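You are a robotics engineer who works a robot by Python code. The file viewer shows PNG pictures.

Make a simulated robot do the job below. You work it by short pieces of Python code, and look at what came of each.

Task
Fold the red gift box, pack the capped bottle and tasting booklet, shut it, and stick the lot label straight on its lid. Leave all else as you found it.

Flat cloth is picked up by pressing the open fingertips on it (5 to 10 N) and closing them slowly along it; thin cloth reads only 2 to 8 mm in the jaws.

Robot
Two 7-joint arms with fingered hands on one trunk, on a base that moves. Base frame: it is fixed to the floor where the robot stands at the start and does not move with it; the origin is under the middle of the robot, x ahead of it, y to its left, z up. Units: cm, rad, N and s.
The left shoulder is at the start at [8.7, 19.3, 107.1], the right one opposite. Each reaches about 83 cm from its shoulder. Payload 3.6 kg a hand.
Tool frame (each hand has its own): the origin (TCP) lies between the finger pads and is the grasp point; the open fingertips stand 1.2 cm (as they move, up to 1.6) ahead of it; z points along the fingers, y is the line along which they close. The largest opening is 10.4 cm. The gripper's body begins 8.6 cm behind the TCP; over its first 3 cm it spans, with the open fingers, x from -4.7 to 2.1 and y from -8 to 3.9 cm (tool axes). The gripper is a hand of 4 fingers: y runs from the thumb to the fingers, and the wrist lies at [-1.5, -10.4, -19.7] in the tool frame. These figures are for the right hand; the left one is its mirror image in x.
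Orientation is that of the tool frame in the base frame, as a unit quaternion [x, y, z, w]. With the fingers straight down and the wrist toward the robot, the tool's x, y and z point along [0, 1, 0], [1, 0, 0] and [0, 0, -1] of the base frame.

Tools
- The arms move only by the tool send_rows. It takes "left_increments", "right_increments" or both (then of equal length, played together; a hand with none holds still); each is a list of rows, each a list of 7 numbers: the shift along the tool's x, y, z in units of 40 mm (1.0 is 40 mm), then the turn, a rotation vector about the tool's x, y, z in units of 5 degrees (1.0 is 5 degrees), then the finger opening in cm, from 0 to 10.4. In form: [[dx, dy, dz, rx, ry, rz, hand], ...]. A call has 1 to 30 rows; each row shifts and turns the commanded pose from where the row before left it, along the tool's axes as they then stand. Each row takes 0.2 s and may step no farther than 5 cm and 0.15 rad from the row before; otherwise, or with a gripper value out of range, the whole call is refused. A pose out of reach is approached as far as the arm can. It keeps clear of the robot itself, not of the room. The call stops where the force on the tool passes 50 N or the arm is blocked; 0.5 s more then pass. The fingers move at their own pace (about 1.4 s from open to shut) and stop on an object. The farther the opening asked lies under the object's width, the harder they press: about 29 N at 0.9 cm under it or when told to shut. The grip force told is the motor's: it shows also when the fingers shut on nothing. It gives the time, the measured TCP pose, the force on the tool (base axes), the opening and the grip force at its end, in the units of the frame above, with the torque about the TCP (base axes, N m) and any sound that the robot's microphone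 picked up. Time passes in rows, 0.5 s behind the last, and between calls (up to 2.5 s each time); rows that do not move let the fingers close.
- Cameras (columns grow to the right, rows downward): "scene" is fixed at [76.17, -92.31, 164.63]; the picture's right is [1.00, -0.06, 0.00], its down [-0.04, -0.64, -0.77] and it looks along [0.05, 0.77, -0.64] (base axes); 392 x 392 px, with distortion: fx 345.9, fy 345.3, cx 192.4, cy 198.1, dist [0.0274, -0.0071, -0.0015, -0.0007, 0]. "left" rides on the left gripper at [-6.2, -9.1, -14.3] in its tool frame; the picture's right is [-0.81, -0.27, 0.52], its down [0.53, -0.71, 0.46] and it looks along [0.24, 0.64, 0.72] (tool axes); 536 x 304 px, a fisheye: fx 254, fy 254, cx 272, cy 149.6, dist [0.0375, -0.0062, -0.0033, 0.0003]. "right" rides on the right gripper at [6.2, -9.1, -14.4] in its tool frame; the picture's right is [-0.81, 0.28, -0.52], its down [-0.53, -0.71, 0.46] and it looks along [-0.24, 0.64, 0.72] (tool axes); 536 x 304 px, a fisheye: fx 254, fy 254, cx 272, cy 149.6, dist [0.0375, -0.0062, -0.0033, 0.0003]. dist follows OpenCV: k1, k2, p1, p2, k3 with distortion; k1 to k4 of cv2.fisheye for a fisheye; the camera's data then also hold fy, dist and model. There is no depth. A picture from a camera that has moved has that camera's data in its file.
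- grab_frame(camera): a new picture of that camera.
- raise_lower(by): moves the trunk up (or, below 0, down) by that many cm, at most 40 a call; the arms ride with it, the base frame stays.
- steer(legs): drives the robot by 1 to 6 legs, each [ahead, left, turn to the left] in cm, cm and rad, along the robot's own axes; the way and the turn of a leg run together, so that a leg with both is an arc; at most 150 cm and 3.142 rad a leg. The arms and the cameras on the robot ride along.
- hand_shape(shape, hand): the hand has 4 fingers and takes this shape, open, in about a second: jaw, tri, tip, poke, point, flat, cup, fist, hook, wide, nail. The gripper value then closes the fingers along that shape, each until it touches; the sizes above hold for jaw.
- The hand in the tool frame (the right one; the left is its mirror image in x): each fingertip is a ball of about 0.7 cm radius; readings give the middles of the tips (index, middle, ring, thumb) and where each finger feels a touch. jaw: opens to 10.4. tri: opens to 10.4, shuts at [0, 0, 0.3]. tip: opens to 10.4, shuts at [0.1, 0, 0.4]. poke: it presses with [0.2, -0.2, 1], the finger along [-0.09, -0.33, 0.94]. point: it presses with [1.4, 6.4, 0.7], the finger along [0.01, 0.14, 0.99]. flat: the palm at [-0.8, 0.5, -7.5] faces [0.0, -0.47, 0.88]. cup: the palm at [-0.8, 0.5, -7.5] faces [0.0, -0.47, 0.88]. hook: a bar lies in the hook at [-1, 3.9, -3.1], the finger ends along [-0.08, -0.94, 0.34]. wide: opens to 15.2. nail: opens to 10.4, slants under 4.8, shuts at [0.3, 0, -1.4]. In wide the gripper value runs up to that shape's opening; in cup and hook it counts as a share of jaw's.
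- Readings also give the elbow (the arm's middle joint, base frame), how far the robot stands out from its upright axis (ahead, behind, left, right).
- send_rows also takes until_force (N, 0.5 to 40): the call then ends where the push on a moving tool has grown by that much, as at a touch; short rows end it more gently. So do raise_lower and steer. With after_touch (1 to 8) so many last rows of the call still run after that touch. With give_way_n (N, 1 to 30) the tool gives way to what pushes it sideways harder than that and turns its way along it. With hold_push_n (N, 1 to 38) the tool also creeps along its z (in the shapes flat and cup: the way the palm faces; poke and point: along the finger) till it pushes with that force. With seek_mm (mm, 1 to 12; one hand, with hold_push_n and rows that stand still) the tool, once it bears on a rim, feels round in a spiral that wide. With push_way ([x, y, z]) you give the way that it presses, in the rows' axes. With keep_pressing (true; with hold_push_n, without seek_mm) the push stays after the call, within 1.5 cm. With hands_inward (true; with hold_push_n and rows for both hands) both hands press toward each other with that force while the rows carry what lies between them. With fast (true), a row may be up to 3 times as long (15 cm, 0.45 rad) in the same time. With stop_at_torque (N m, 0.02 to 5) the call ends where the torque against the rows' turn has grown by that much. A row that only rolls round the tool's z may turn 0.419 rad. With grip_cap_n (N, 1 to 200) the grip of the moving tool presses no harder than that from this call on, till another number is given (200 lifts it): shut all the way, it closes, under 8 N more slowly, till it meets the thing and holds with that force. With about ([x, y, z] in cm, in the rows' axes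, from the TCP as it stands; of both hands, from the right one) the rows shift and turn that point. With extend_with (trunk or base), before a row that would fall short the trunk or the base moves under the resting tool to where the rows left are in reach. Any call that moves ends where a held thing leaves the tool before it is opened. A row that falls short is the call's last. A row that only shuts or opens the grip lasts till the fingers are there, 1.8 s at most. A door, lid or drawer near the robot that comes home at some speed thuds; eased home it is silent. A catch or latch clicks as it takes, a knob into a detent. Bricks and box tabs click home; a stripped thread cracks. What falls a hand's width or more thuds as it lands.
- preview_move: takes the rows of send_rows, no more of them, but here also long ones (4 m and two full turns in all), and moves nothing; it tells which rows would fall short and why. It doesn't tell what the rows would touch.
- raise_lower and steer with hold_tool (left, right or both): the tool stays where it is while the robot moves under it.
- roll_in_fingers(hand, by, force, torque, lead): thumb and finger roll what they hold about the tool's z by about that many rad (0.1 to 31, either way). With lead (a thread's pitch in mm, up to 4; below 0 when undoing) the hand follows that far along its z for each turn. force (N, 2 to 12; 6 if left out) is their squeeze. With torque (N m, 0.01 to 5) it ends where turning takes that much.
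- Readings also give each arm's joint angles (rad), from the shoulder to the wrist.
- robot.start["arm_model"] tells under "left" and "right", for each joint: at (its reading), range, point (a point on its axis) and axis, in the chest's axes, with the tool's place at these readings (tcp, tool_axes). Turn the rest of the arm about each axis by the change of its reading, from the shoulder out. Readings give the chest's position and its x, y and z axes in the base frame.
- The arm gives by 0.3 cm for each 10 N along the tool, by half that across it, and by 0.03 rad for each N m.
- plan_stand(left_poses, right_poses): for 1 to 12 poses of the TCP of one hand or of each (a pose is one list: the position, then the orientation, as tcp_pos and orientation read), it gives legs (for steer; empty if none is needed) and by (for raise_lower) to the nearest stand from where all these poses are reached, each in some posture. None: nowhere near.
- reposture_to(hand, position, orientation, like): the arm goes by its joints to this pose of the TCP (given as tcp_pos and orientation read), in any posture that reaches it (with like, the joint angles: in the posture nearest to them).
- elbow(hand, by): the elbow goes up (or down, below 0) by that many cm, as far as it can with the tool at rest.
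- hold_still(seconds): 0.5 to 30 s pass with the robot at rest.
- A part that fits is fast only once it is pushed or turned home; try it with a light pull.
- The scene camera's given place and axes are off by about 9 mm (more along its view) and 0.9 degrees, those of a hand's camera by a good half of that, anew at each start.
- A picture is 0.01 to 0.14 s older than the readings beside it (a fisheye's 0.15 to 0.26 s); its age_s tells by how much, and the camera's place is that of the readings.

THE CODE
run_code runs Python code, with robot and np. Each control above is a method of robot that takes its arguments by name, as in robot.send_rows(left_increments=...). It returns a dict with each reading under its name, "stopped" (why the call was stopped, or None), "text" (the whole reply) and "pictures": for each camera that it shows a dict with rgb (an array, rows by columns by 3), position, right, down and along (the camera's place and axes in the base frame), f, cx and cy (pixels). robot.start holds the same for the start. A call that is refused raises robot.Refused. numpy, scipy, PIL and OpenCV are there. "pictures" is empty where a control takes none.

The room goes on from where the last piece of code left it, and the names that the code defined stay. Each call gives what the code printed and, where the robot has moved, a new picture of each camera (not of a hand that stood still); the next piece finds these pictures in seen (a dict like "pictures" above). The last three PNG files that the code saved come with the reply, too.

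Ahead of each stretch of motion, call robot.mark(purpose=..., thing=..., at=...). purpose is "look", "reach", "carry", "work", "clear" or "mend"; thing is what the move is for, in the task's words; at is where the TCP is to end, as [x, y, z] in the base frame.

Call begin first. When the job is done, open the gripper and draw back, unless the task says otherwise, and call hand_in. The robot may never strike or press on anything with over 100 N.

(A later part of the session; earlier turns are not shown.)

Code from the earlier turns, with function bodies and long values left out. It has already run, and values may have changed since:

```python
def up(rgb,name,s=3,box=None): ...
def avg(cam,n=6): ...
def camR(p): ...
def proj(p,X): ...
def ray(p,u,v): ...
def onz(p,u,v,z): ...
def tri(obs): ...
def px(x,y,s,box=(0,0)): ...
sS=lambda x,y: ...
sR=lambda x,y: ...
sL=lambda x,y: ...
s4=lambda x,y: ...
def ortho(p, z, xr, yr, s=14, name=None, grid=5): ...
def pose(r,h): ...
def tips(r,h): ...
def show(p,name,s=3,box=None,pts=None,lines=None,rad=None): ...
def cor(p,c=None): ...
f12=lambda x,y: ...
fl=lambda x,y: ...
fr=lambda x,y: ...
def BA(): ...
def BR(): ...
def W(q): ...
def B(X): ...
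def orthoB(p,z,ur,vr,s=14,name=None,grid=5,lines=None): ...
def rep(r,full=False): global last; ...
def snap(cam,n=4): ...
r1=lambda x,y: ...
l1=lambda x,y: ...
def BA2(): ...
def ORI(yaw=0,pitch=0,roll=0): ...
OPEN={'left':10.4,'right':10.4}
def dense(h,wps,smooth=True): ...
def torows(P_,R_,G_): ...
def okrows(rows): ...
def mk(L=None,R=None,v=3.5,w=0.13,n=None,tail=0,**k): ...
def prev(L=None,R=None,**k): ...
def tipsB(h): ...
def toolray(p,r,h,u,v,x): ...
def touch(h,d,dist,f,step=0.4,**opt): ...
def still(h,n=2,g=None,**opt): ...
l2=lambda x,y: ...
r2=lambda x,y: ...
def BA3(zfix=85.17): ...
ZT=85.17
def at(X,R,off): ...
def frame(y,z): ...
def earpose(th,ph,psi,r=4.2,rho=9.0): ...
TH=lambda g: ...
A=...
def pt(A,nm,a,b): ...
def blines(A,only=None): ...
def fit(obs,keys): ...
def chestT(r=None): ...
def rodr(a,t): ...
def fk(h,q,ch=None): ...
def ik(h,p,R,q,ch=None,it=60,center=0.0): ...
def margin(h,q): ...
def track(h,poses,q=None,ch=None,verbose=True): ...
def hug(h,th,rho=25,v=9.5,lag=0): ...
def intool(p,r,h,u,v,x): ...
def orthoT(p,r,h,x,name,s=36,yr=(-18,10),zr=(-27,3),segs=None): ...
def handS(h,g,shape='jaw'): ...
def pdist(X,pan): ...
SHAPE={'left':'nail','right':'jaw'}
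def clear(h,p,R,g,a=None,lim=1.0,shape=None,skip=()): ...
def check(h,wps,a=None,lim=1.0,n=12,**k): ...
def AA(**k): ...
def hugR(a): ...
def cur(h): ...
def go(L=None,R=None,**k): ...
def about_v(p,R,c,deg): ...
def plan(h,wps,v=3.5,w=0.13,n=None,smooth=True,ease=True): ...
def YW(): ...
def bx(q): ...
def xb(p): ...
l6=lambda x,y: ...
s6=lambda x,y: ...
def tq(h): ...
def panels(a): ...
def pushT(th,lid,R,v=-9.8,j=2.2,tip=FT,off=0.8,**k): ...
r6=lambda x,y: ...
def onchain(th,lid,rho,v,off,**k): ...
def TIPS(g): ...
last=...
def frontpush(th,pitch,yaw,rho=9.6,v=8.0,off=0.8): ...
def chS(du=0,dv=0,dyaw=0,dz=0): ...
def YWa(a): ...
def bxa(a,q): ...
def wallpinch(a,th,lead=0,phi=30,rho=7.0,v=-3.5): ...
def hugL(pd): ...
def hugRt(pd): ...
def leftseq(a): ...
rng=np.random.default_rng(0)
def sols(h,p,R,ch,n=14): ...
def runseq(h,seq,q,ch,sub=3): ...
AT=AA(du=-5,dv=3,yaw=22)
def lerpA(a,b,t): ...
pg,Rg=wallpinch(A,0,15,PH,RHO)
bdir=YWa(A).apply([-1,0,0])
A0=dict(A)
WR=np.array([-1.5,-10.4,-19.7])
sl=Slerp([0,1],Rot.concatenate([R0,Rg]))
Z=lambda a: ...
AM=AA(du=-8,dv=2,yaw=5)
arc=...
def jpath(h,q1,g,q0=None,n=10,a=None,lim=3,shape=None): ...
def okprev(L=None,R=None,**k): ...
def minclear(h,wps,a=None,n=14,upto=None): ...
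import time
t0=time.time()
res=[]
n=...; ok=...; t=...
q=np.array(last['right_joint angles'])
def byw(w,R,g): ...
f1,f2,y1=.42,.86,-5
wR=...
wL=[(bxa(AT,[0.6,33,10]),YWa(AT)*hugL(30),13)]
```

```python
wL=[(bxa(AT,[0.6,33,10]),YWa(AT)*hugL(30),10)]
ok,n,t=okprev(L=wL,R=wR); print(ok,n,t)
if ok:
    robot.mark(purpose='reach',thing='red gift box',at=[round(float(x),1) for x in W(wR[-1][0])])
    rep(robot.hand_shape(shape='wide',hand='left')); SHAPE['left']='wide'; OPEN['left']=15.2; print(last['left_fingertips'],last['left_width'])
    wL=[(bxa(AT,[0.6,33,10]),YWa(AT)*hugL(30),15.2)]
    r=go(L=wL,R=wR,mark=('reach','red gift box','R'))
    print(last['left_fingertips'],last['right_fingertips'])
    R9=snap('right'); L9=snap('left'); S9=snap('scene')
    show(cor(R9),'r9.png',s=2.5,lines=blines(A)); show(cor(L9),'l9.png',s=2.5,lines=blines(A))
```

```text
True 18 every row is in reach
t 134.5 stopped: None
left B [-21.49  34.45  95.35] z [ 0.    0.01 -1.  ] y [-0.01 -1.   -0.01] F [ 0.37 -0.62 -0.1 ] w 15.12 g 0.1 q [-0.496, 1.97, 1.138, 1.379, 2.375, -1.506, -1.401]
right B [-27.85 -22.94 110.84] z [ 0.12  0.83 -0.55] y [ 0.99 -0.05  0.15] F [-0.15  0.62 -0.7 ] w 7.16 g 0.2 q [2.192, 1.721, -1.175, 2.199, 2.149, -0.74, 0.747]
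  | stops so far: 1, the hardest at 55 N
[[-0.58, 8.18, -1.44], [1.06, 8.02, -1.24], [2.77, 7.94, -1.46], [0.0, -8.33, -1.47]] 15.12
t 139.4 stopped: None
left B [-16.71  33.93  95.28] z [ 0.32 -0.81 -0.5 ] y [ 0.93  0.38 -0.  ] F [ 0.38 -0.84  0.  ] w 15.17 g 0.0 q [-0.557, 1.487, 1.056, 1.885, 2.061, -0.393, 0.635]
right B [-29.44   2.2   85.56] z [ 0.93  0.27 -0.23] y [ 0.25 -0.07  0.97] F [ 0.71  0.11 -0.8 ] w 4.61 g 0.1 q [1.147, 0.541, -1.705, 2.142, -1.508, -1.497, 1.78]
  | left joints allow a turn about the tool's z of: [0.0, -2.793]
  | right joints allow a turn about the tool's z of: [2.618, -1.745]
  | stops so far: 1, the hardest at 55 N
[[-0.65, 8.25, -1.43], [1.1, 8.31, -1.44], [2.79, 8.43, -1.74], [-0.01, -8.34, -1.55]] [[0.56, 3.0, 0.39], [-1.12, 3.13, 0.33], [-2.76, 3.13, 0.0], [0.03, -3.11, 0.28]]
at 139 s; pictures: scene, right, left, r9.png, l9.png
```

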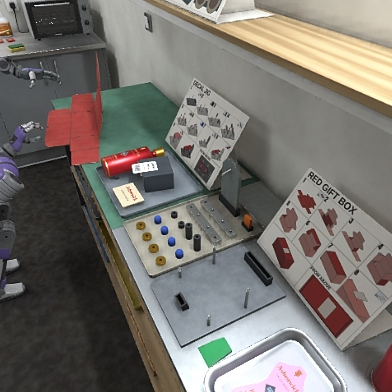

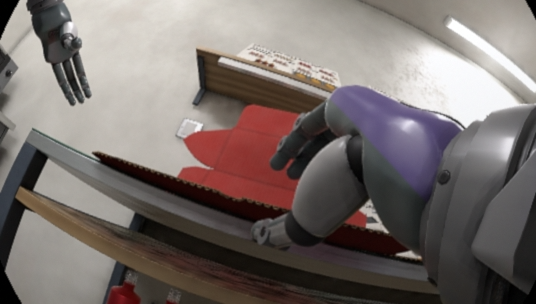

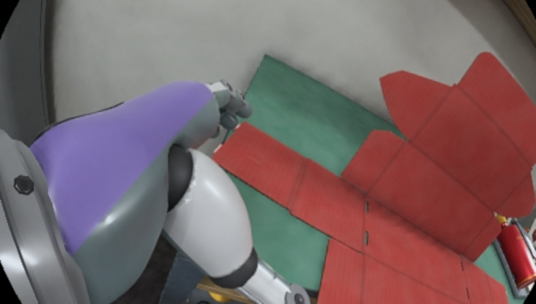

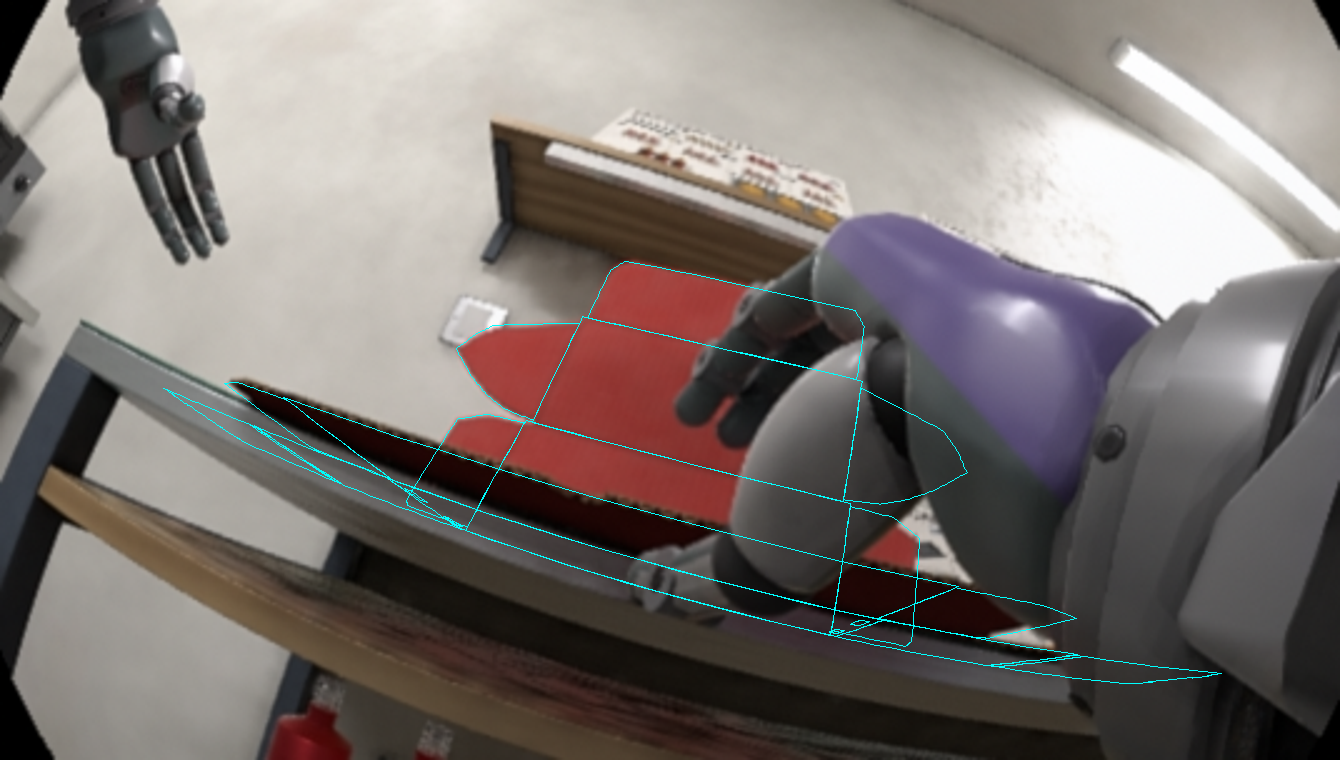

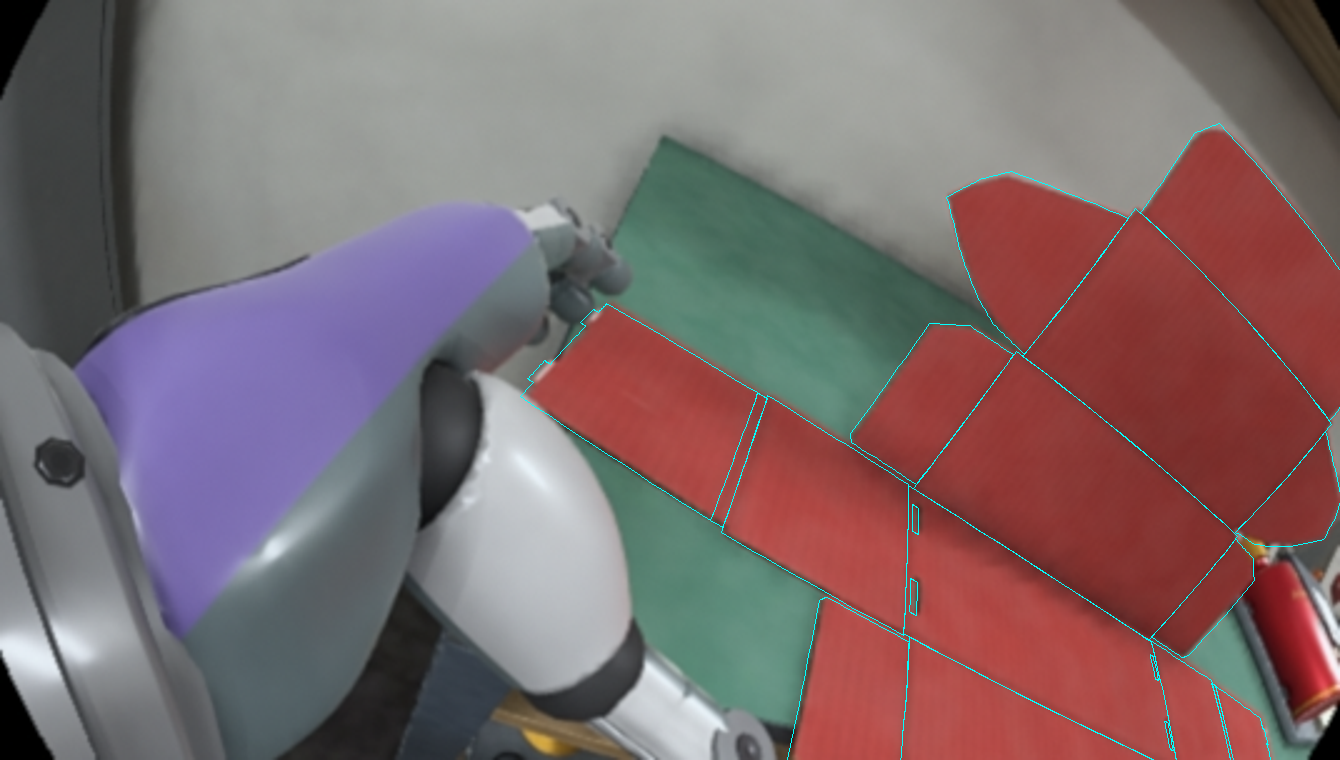

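```python
r=go(R=[(pg+bdir*2,Rg,4.0),(pg,Rg,2.6)],v=2.5,mark=('reach','red gift box'))
r=still('right',1,g=0,grip_cap_n=200)
print(last['right_fingertips'],tq('right'))
R10=snap('right'); L10=snap('left'); S10=snap('scene')
show(cor(R10),'r9.png',s=2,lines=blines(A)); show(cor(L10),'l9.png',s=2,lines=blines(A)); show(cor(S10),'s9.png',s=5,box=(0,30,180,200),lines=blines(A))
```

```text
t 140.9 stopped: None
left B [-16.71  33.93  95.27] z [ 0.32 -0.81 -0.5 ] y [ 0.93  0.38 -0.  ] F [0.08 0.4  0.1 ] w 15.17 g 0.1 q [-0.557, 1.487, 1.056, 1.885, 2.061, -0.393, 0.635]
right B [-22.47   1.15  85.3 ] z [ 0.93  0.27 -0.23] y [ 0.25 -0.07  0.97] F [-0.47  0.88 -0.1 ] w 2.46 g 0.0 q [1.257, 0.559, -1.635, 2.016, -1.382, -1.41, 1.923]
  | right joints allow a turn about the tool's z of: [2.793, -4.363]
  | stops so far: 1, the hardest at 55 N
t 142.5 stopped: None
left B [-16.71  33.95  95.27] z [ 0.32 -0.81 -0.5 ] y [ 0.93  0.38 -0.  ] F [0.21 0.68 0.1 ] w 15.17 g 0.1 q [-0.557, 1.487, 1.056, 1.885, 2.061, -0.393, 0.635]
right B [-22.48   1.2   85.36] z [ 0.94  0.27 -0.22] y [ 0.25 -0.07  0.97] F [0.33 0.95 1.7 ] w 0.01 g 29.1 q [1.253, 0.555, -1.632, 2.016, -1.384, -1.417, 1.915]
  | left_mean force: [-0.07, 0.13, -0.09]
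  | right_mean force: [-0.01, 0.03, 0.6]
  | right_touch: [[0.48, 0.02, 0.53], [-1.43, 0.27, 0.7], [-2.84, 0.29, 0.07], [0.08, -0.43, 0.19]]
  | right joints allow a turn about the tool's z of: [2.793, -4.363]
  | stops so far: 1, the hardest at 55 N
[[0.55, 0.3, 0.43], [-1.18, 0.59, 0.35], [-2.69, 0.78, -0.04], [-0.11, -0.78, 0.33]] [-0.07 -0.14  0.02]
at 142 s; pictures: scene, right, r9.png, l9.png, s9.png
```

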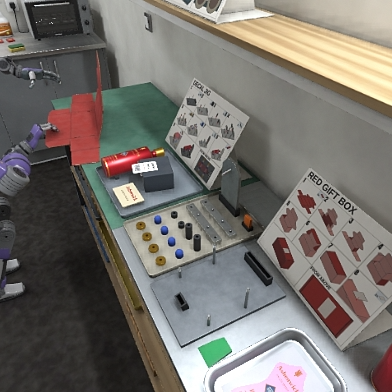

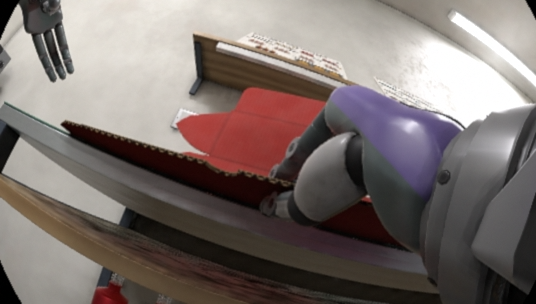

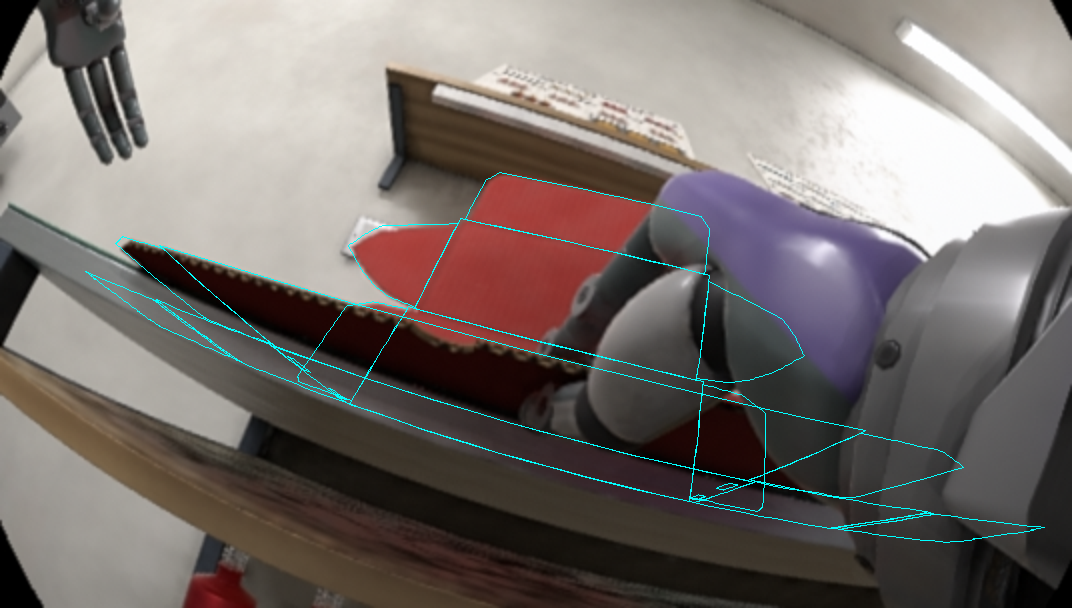

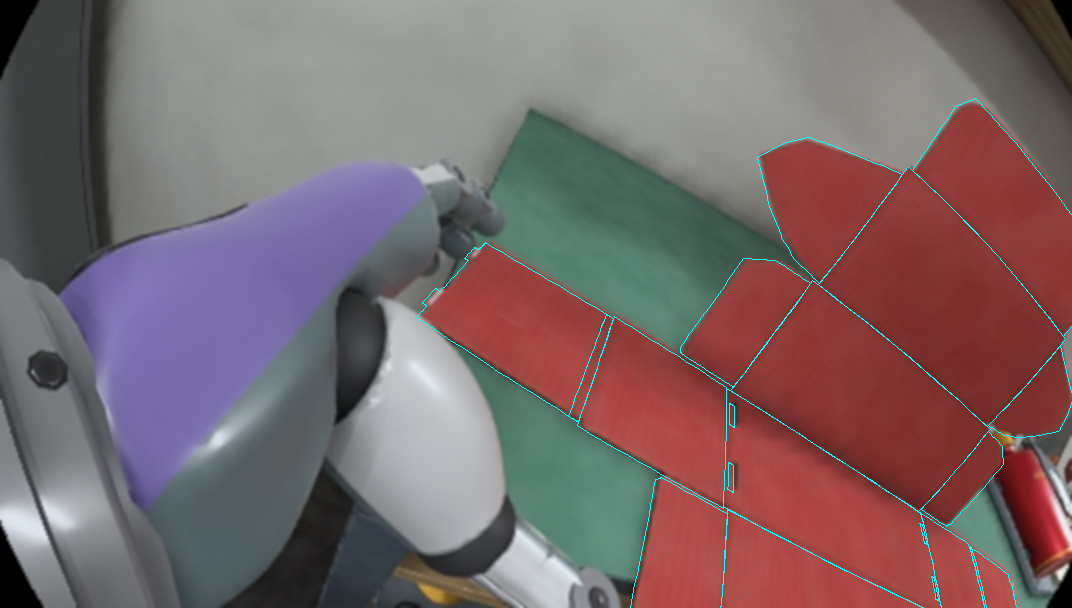

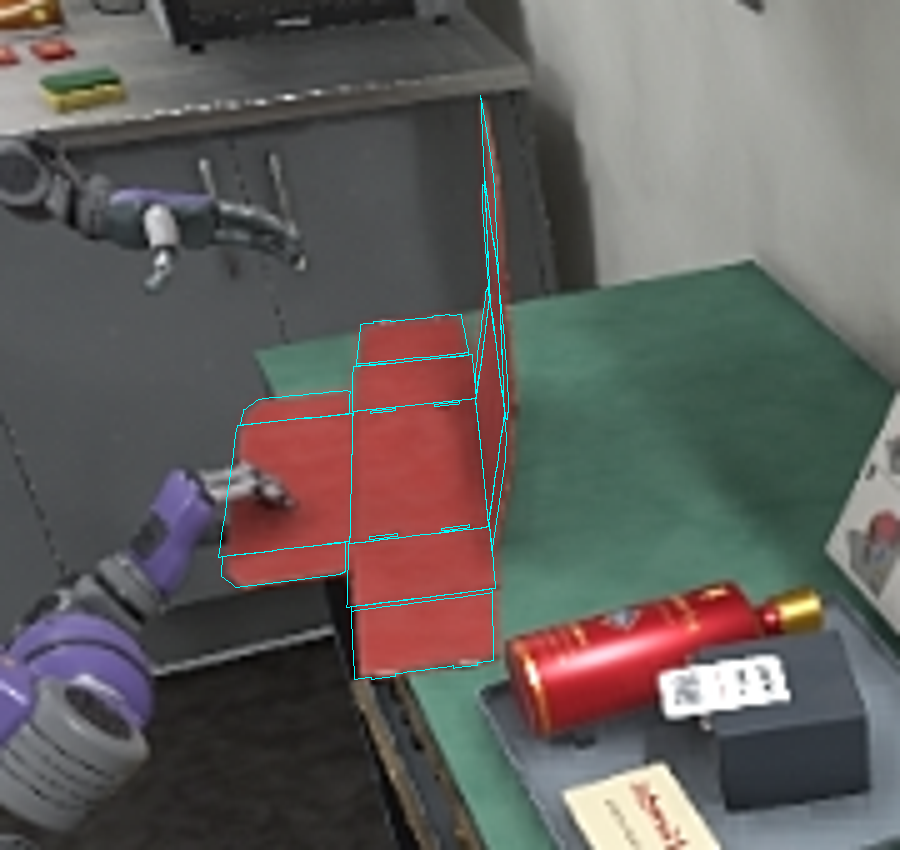

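```python
PP=np.array([-0.1,-0.12,0.33])
def xba(a,p): return YWa(a).inv().apply(np.array(p)-np.array([a['du'],a['dv'],ZT]))
p,R=cur('right'); q_=xba(A,p+R.apply(PP)); print(q_); RHO=-6.2-q_[0]; VP=q_[1]
def wp(a,th,lead,phi=30,dr=0,g=0):
    X,R=wallpinch(a,th,lead,phi,RHO+dr,VP); return (at(X+[0,0,-0.08],R,PP),R,g)
seg=[wp(lerpA(A0,AM,t),th,ld) for th,ld,t in[(10,16,0),(20,18,0),(30,20,.05),(40,21,.15),(52,22,.28),(65,23,.45)]]
print(okprev(R=seg))
r=go(R=seg,v=2.5,w=0.1,mark=('work','red gift box'))
print(last['right_fingertips'],tq('right'))
a=lerpA(A0,AM,.45); a['F']=65
R10=snap('right'); L10=snap('left'); S10=snap('scene')
show(cor(R10),'r9.png',s=2,lines=blines(a)); show(cor(L10),'l9.png',s=2,lines=blines(a)); show(cor(S10),'s9.png',s=5,box=(0,30,180,200),lines=blines(a))
```

```text
[-13.06  -3.4   -0.01]
(True, 12, 'every row is in reach')
t 145.9 stopped: None
left B [-16.75  33.96  95.28] z [ 0.32 -0.81 -0.5 ] y [ 0.93  0.38 -0.  ] F [-0.14 -1.48 -0.3 ] w 15.17 g 0.1 q [-0.557, 1.487, 1.056, 1.885, 2.061, -0.393, 0.635]
right B [-17.62  -0.92  92.05] z [ 0.1   0.49 -0.86] y [ 0.99 -0.1   0.06] F [0.6  1.04 8.6 ] w 0.01 g 29.5 q [1.63, 0.623, -0.942, 2.15, 0.723, -1.428, 1.485]
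  | right_touch: [[0.61, 0.13, 0.57], [-1.38, 0.44, 0.95], [-2.76, 0.33, 0.04], [0.13, -0.34, 0.04]]
  | right joints allow a turn about the tool's z of: [1.745, -4.014]
  | stops so far: 1, the hardest at 55 N
[[0.6, 0.5, 0.43], [-1.2, 0.73, 0.27], [-2.74, 0.71, -0.05], [0.18, -0.69, 0.34]] [-0.11 -0.54 -0.22]
at 146 s; pictures: scene, right, r9.png, l9.png, s9.png
```

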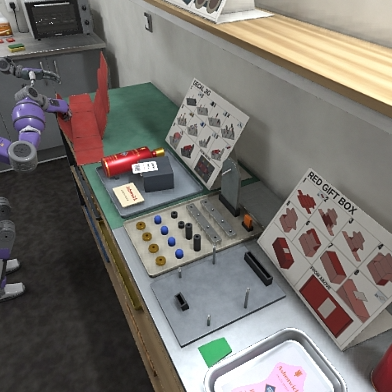

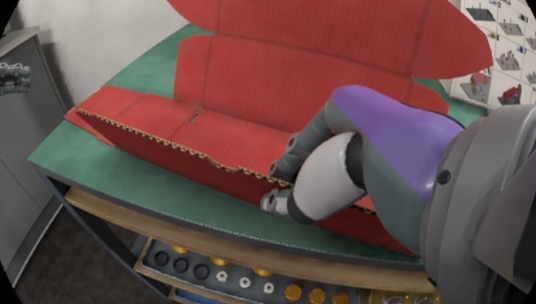

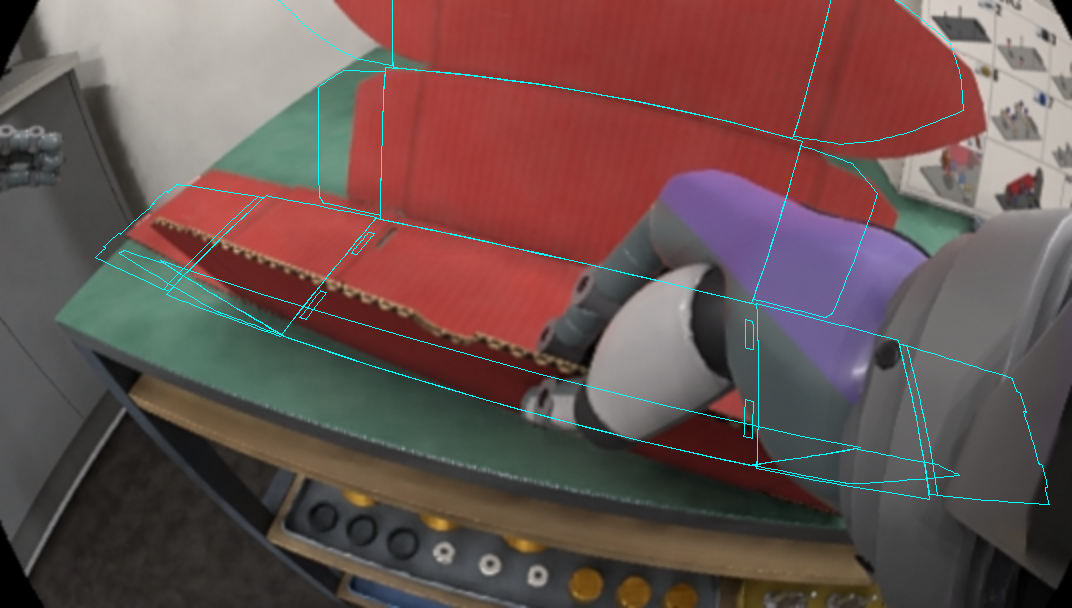

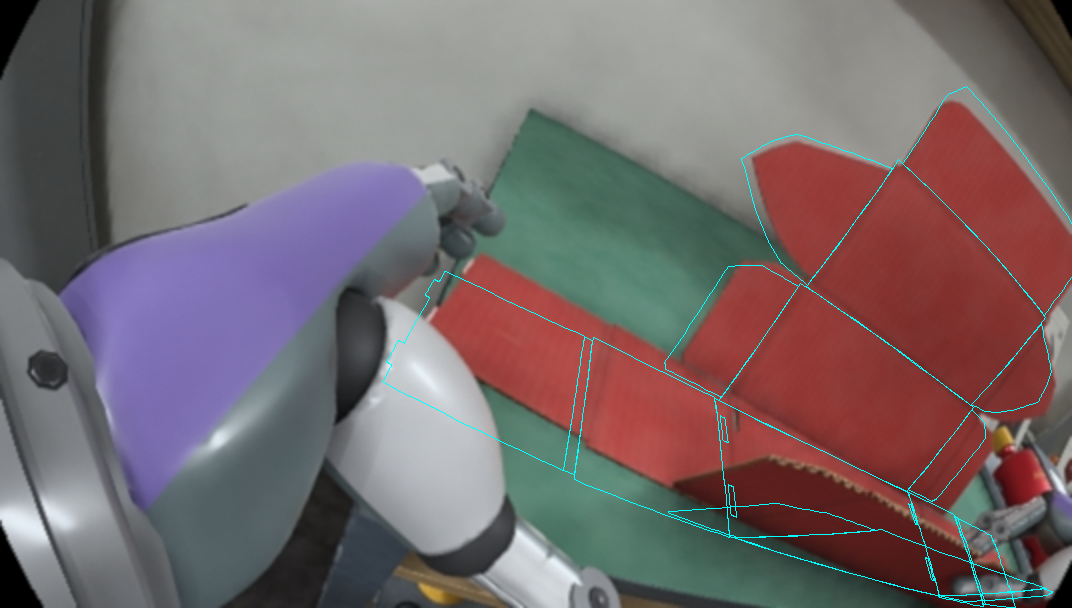

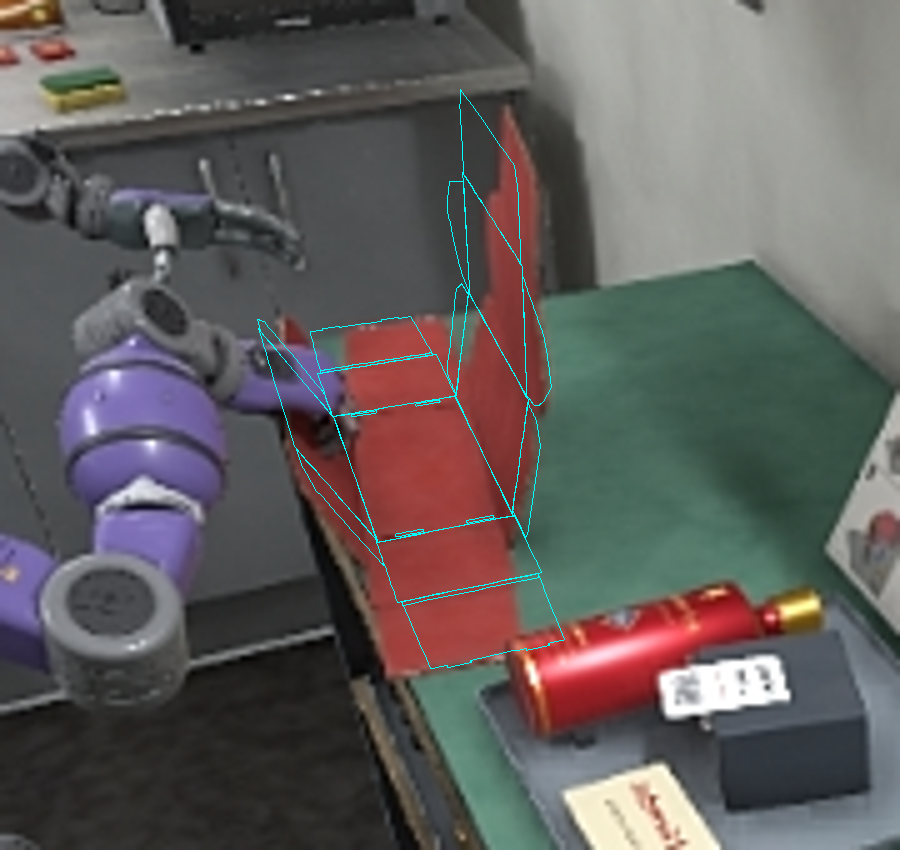

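```python
def ob(p,s,x,y,nm,a,b,box=(0,0)): return (p,(x+.5)/s-.5+box[0],(y+.5)/s-.5+box[1],nm,a,b)
A.update(lerpA(A0,AM,.2)); A['F']=75
obs=[ob(L10,2,483,256,'iL',5.55,11.05),ob(L10,2,613,324,'oL',6.3,11.45),ob(L10,2,580,440,'oL',-6.3,11.45),ob(L10,2,752,157,'dL',5.15,10.25),ob(L10,2,677,483,'FL',9.55,5.9),
 ob(R10,2,152,222,'FL',9.55,5.9),ob(R10,2,348,196,'BL',.5,5.8),ob(R10,2,214,172,'iL',5.55,11.05),ob(R10,2,388,238,'slot11',0,0),ob(S10,5,388,676,'iR',-5.55,11.05,(0,30))]
fit(obs,['du','dv','yaw','F','Bk'])
show(cor(R10),'r9.png',s=2.5,lines=blines(A)); show(cor(L10),'l9.png',s=4,box=(200,30,536,304),lines=blines(A)); show(cor(S10),'s9.png',s=5,box=(0,30,180,200),lines=blines(A))
def inwall(h='right',nm='F'):
    p,R=cur(h); o,x,y,_=panels(A)[nm]; M=np.array([x,y,np.cross(x,y)]); print('PP in wall',M@(p+R.apply(PP)-o),'tool axes in wall',(M@R.as_matrix()).T.round(2).tolist())
inwall()
```

```text
{'du': -8.27, 'dv': 0.82, 'yaw': -11.75, 'F': 59.53, 'Bk': 69.33} res [-1.9 -1.9 -0.4 -0.3  1.2  0.9 -0.   1.4 40.8 -2.  -7.2  9.5  1.1 -3.5  0.  -4.1 -0.7 -2.4 -0.6  0.5]
PP in wall [-3.53  7.01  0.98] tool axes in wall [[0.86, 0.48, 0.16], [0.1, -0.47, 0.87], [0.5, -0.74, -0.46]]
at 146 s; pictures: r9.png, l9.png, s9.png
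```

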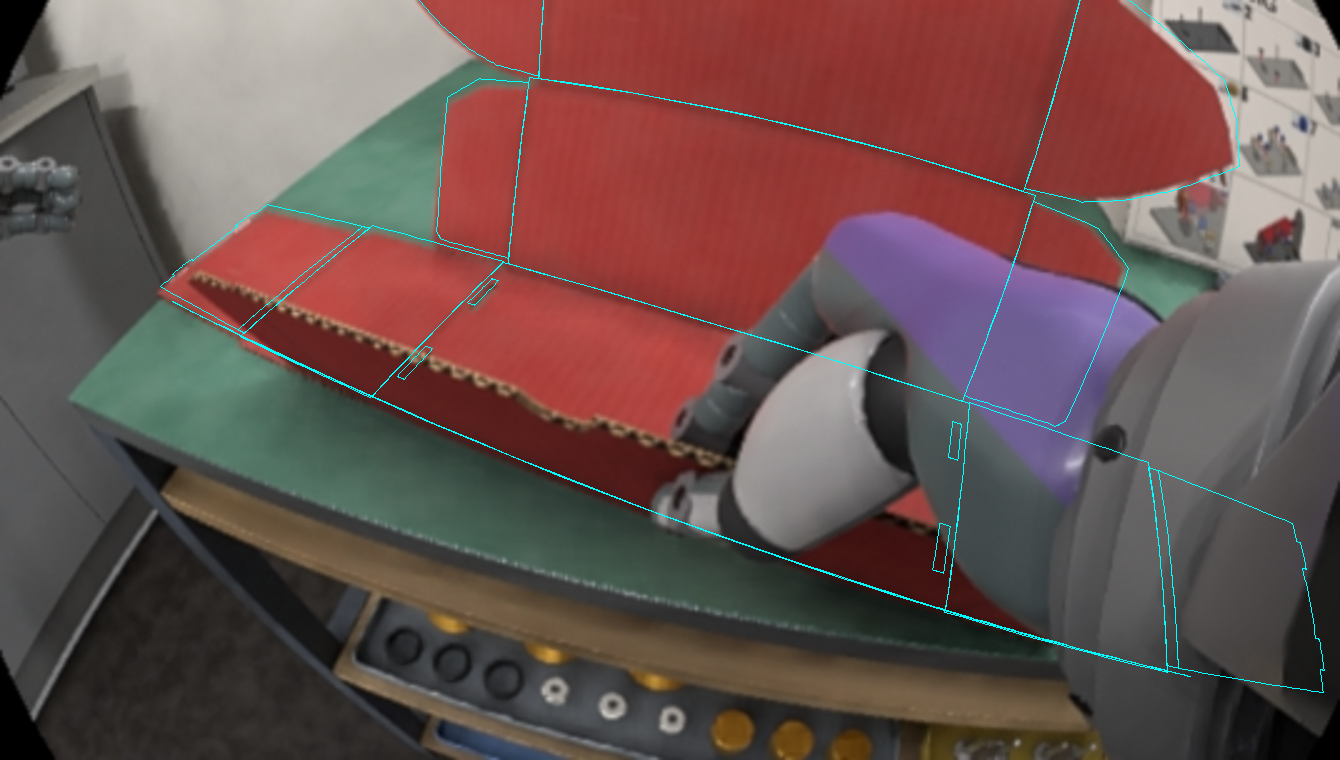

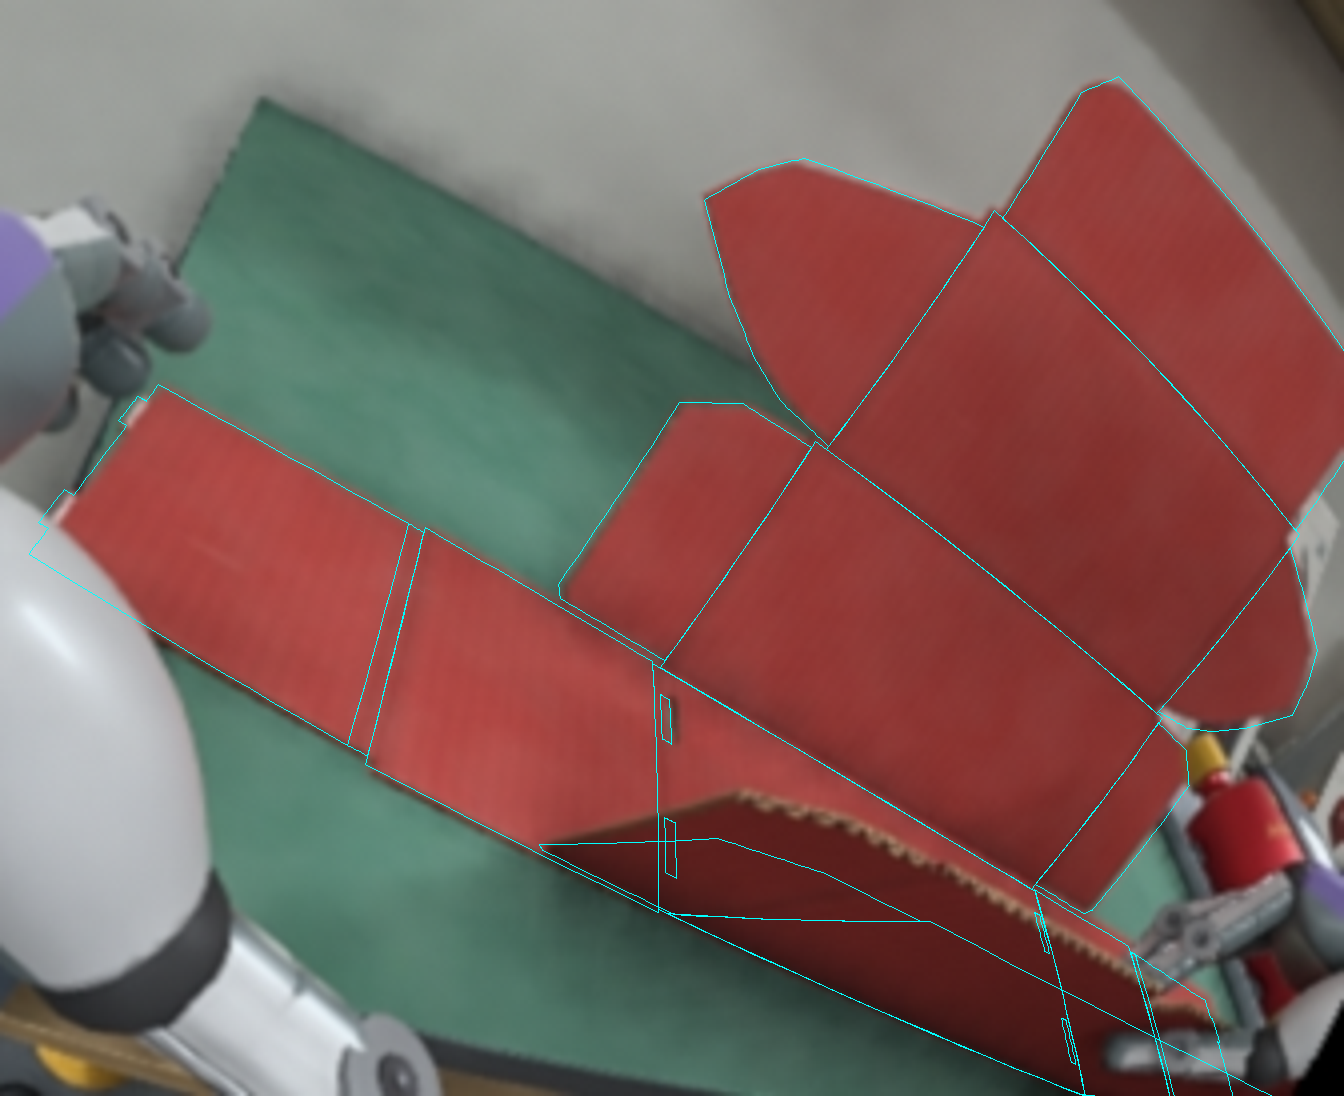

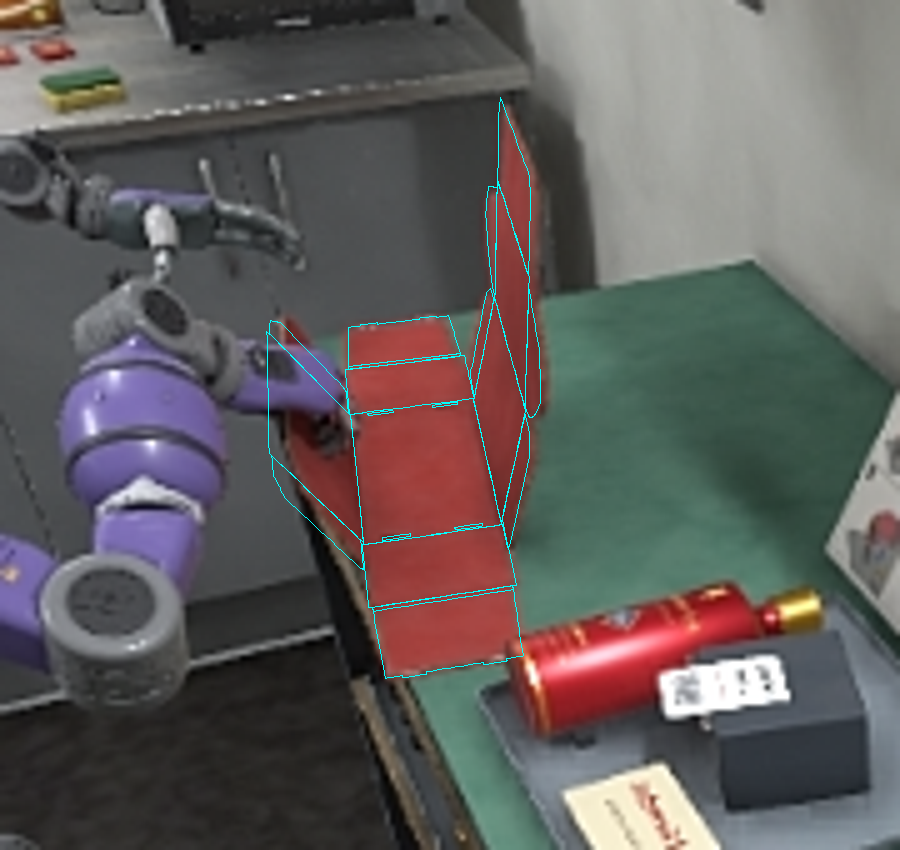

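```python
b4=(200,30)
obs=[ob(L10,4,163,390,'iL',5.55,11.05,b4),ob(L10,4,426,530,'oL',6.3,11.45,b4),ob(L10,4,367,767,'oL',-6.3,11.45,b4),ob(L10,4,705,198,'dL',5.15,10.25,b4),ob(L10,4,742,793,'FL',9.55,5.9,b4),ob(L10,4,670,720,'slot11',0,0,b4),
 ob(R10,2.5,190,275,'FL',9.55,5.9),ob(R10,2,348,196,'BL',.5,5.8),ob(R10,2,214,172,'iL',5.55,11.05),ob(R10,2,388,238,'slot11',0,0),ob(S10,5,388,676,'iR',-5.55,11.05,(0,30))]
fit(obs,['du','dv','yaw','F','Bk']); inwall()
show(cor(R10),'r9.png',s=2,lines=blines(A))
```

```text
{'du': -8.3, 'dv': 0.65, 'yaw': -11.38, 'F': 68.19, 'Bk': 68.49} res [-0.9 -0.1  0.3  0.4  0.9  1.2 -0.   1.2 -0.4 -0.6 -0.3  0.5 -0.7  0.1  1.2 -3.  -0.5 -3.4 -0.2 -1.8  0.1  0.6]
PP in wall [-3.31  7.09 -0.11] tool axes in wall [[0.86, 0.5, 0.09], [0.1, -0.34, 0.94], [0.5, -0.8, -0.34]]
at 146 s; pictures: r9.png
```

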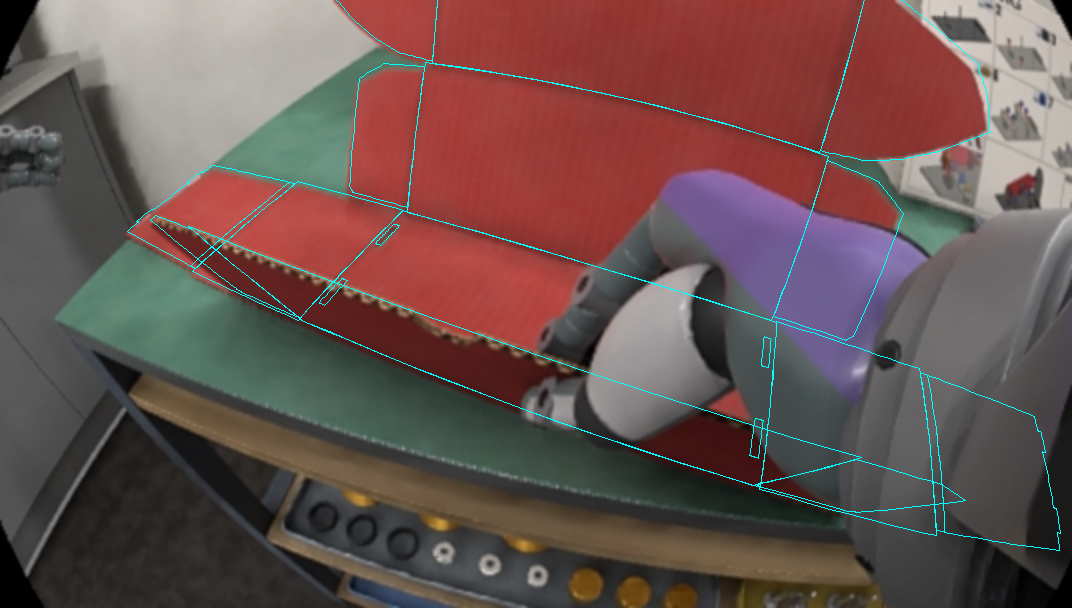

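```python
RHO=7.09; VP=-3.3
a1=AA(yaw=-6); AM=AA(du=-8,dv=1.2,yaw=-1)
seg=[wp(lerpA(a1,AM,t),th,ld) for th,ld,t in[(78,19,.15),(90,18,.35),(100,13,.55),(110,5,.75),(120,-3,.9),(130,-11,1)]]
for w,th in zip(seg,(78,90,100,110,120,130)): print(w[0],clear('right',w[0],w[1],0,AA(du=-8,dv=1.2,yaw=-3,F=th),2.5,skip=('F',)))
ok=okprev(R=seg); print(ok)
if ok[0]:
    r=go(R=seg,v=2.0,w=0.08,mark=('work','red gift box'))
    print(last['right_fingertips'],tq('right'))
    a=dict(AM); a['F']=130
    R10=snap('right'); L10=snap('left'); S10=snap('scene')
    show(cor(R10),'r9.png',s=2,lines=blines(a)); show(cor(L10),'l9.png',s=4,box=(200,30,536,304),lines=blines(a)); show(cor(S10),'s9.png',s=5,box=(0,30,180,200),lines=blines(a))
```

```text
[-16.05  -1.94  92.34] {}
[-14.41  -2.08  92.46] {}
[-13.05  -2.15  92.33] {}
[-11.73  -2.17  92.01] {}
[-10.51  -2.17  91.47] {}
[-9.43 -2.15 90.76] {}
(True, 6, 'every row is in reach')
t 148.2 stopped: None
left B [-16.74  33.91  95.31] z [ 0.32 -0.81 -0.5 ] y [ 0.93  0.37 -0.  ] F [0.57 0.28 0.1 ] w 15.17 g 0.1 q [-0.557, 1.487, 1.056, 1.885, 2.061, -0.393, 0.635]
right B [-9.59 -2.26 90.74] z [-0.42  0.51 -0.75] y [ 0.87 -0.   -0.49] F [-0.2  -2.78  6.5 ] w 0.01 g 29.1 q [1.845, 0.356, -0.88, 1.236, 1.267, -1.553, 0.998]
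  | right_touch: [[0.6, 0.11, 0.37], [-0.89, -0.14, 0.21], -, [0.16, -0.1, 0.3]]
  | right joints allow a turn about the tool's z of: [1.047, -1.396]
  | stops so far: 1, the hardest at 55 N
[[0.56, 0.56, 0.38], [-1.05, 0.39, 0.29], [-2.67, 0.42, -0.17], [0.24, -0.67, 0.2]] [ 0.02  0.06 -0.07]
at 148 s; pictures: scene, right, r9.png, l9.png, s9.png
```

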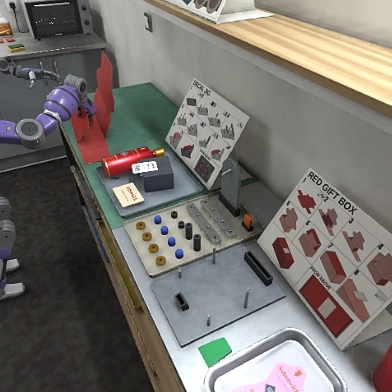

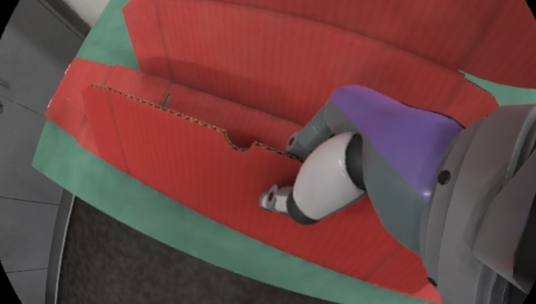

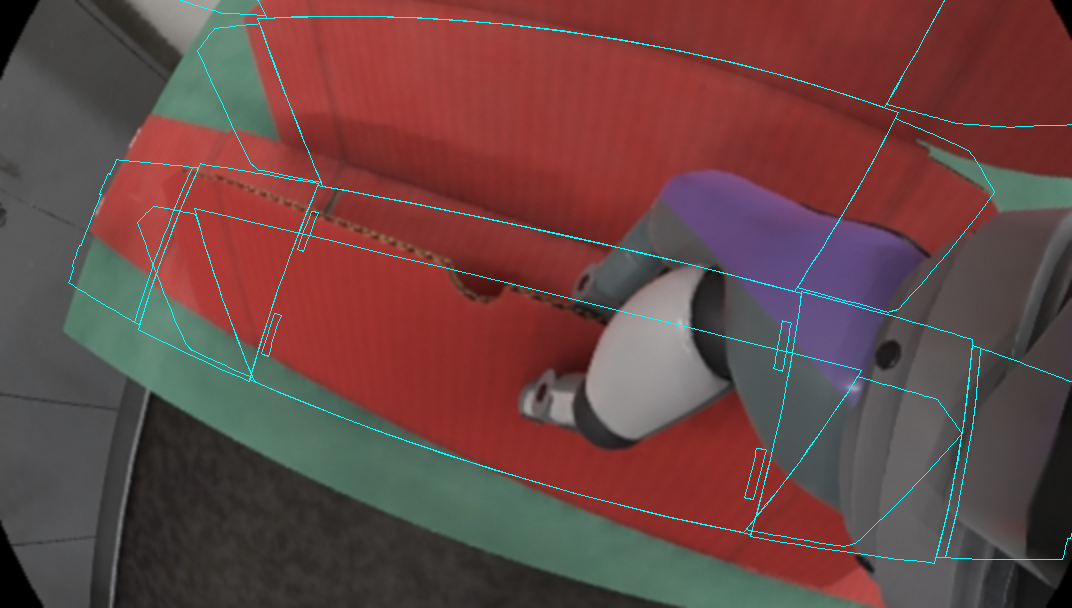

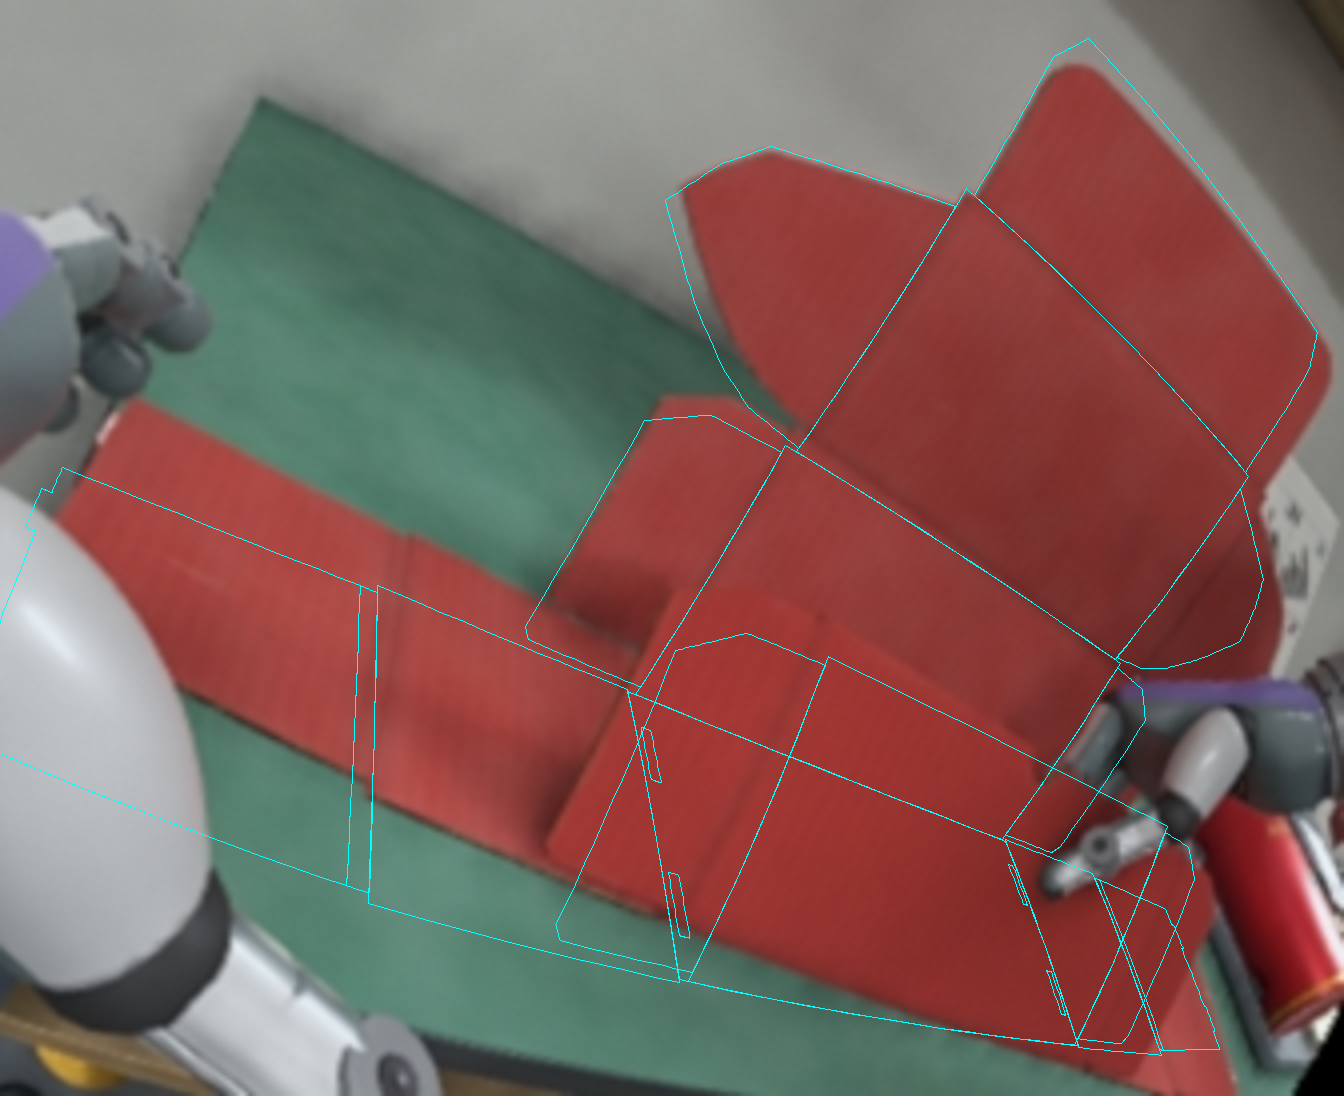

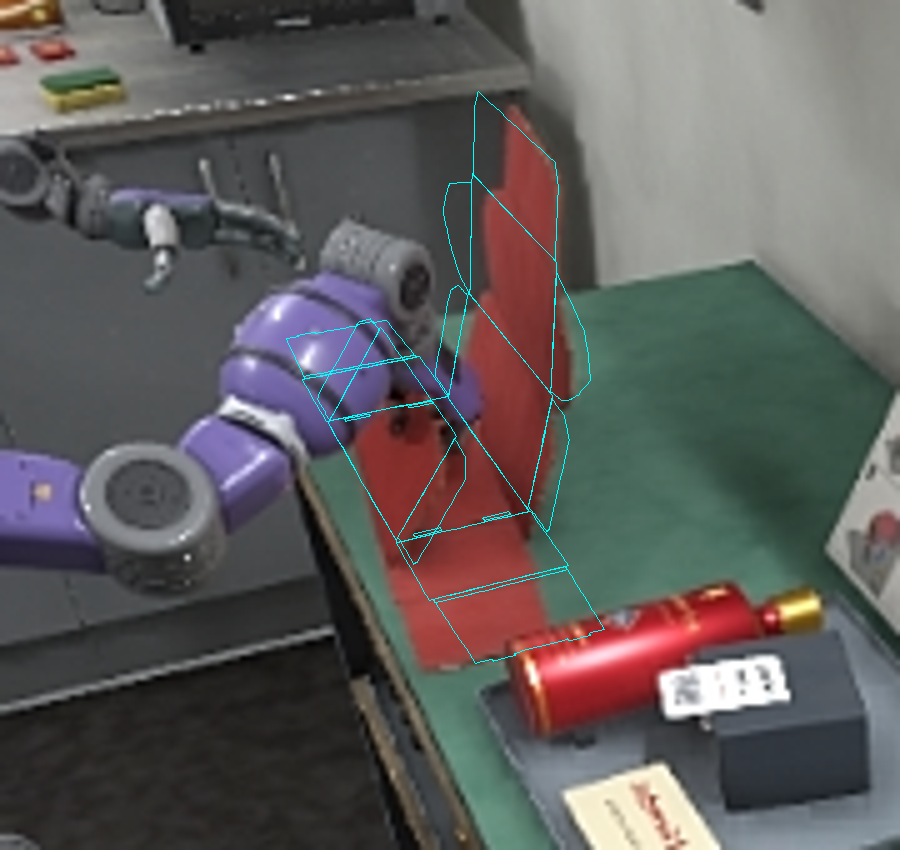

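```python
A.update(du=-8,dv=0.5,yaw=-7,F=130)
obs=[ob(L10,4,137,401,'iL',5.55,11.05,b4),ob(L10,4,410,535,'oL',6.3,11.45,b4),ob(L10,4,682,190,'dL',5.15,10.25,b4),ob(L10,4,675,595,'FL',9.55,5.9,b4),ob(L10,4,664,398,'BL',9.55,5.9,b4),ob(L10,4,822,618,'F',13.8,11.2,b4),
 ob(R10,2,151,115,'iL',5.55,11.05),ob(R10,2,89,236,'iL',-5.55,11.05),ob(R10,2,331,204,'slot11',0,0),ob(R10,2,482,276,'F',0,11.35),ob(S10,5,422,670,'iR',-5.55,11.05,(0,30))]
fit(obs,['du','dv','yaw','F','Bk','lid']); inwall()
show(cor(R10),'r9.png',s=2,lines=blines(A)); show(cor(L10),'l9.png',s=3,box=(200,30,536,304),lines=blines(A))
```

```text
{'du': -7.75, 'dv': 0.78, 'yaw': -8.12, 'F': 128.7, 'Bk': 67.13, 'lid': 5.52} res [-1.4  0.5  0.1  0.9 -0.1  1.2  0.  -0.3 -0.   0.6  1.2  1.7 -0.9 -2.2 -0.3 -4.5 -0.   0.1 -0.1 -0.7 -0.   0.8]
PP in wall [-3.23  7.    0.2 ] tool axes in wall [[0.89, 0.42, -0.17], [0.11, 0.16, 0.98], [0.44, -0.89, 0.1]]
at 148 s; pictures: r9.png, l9.png
```

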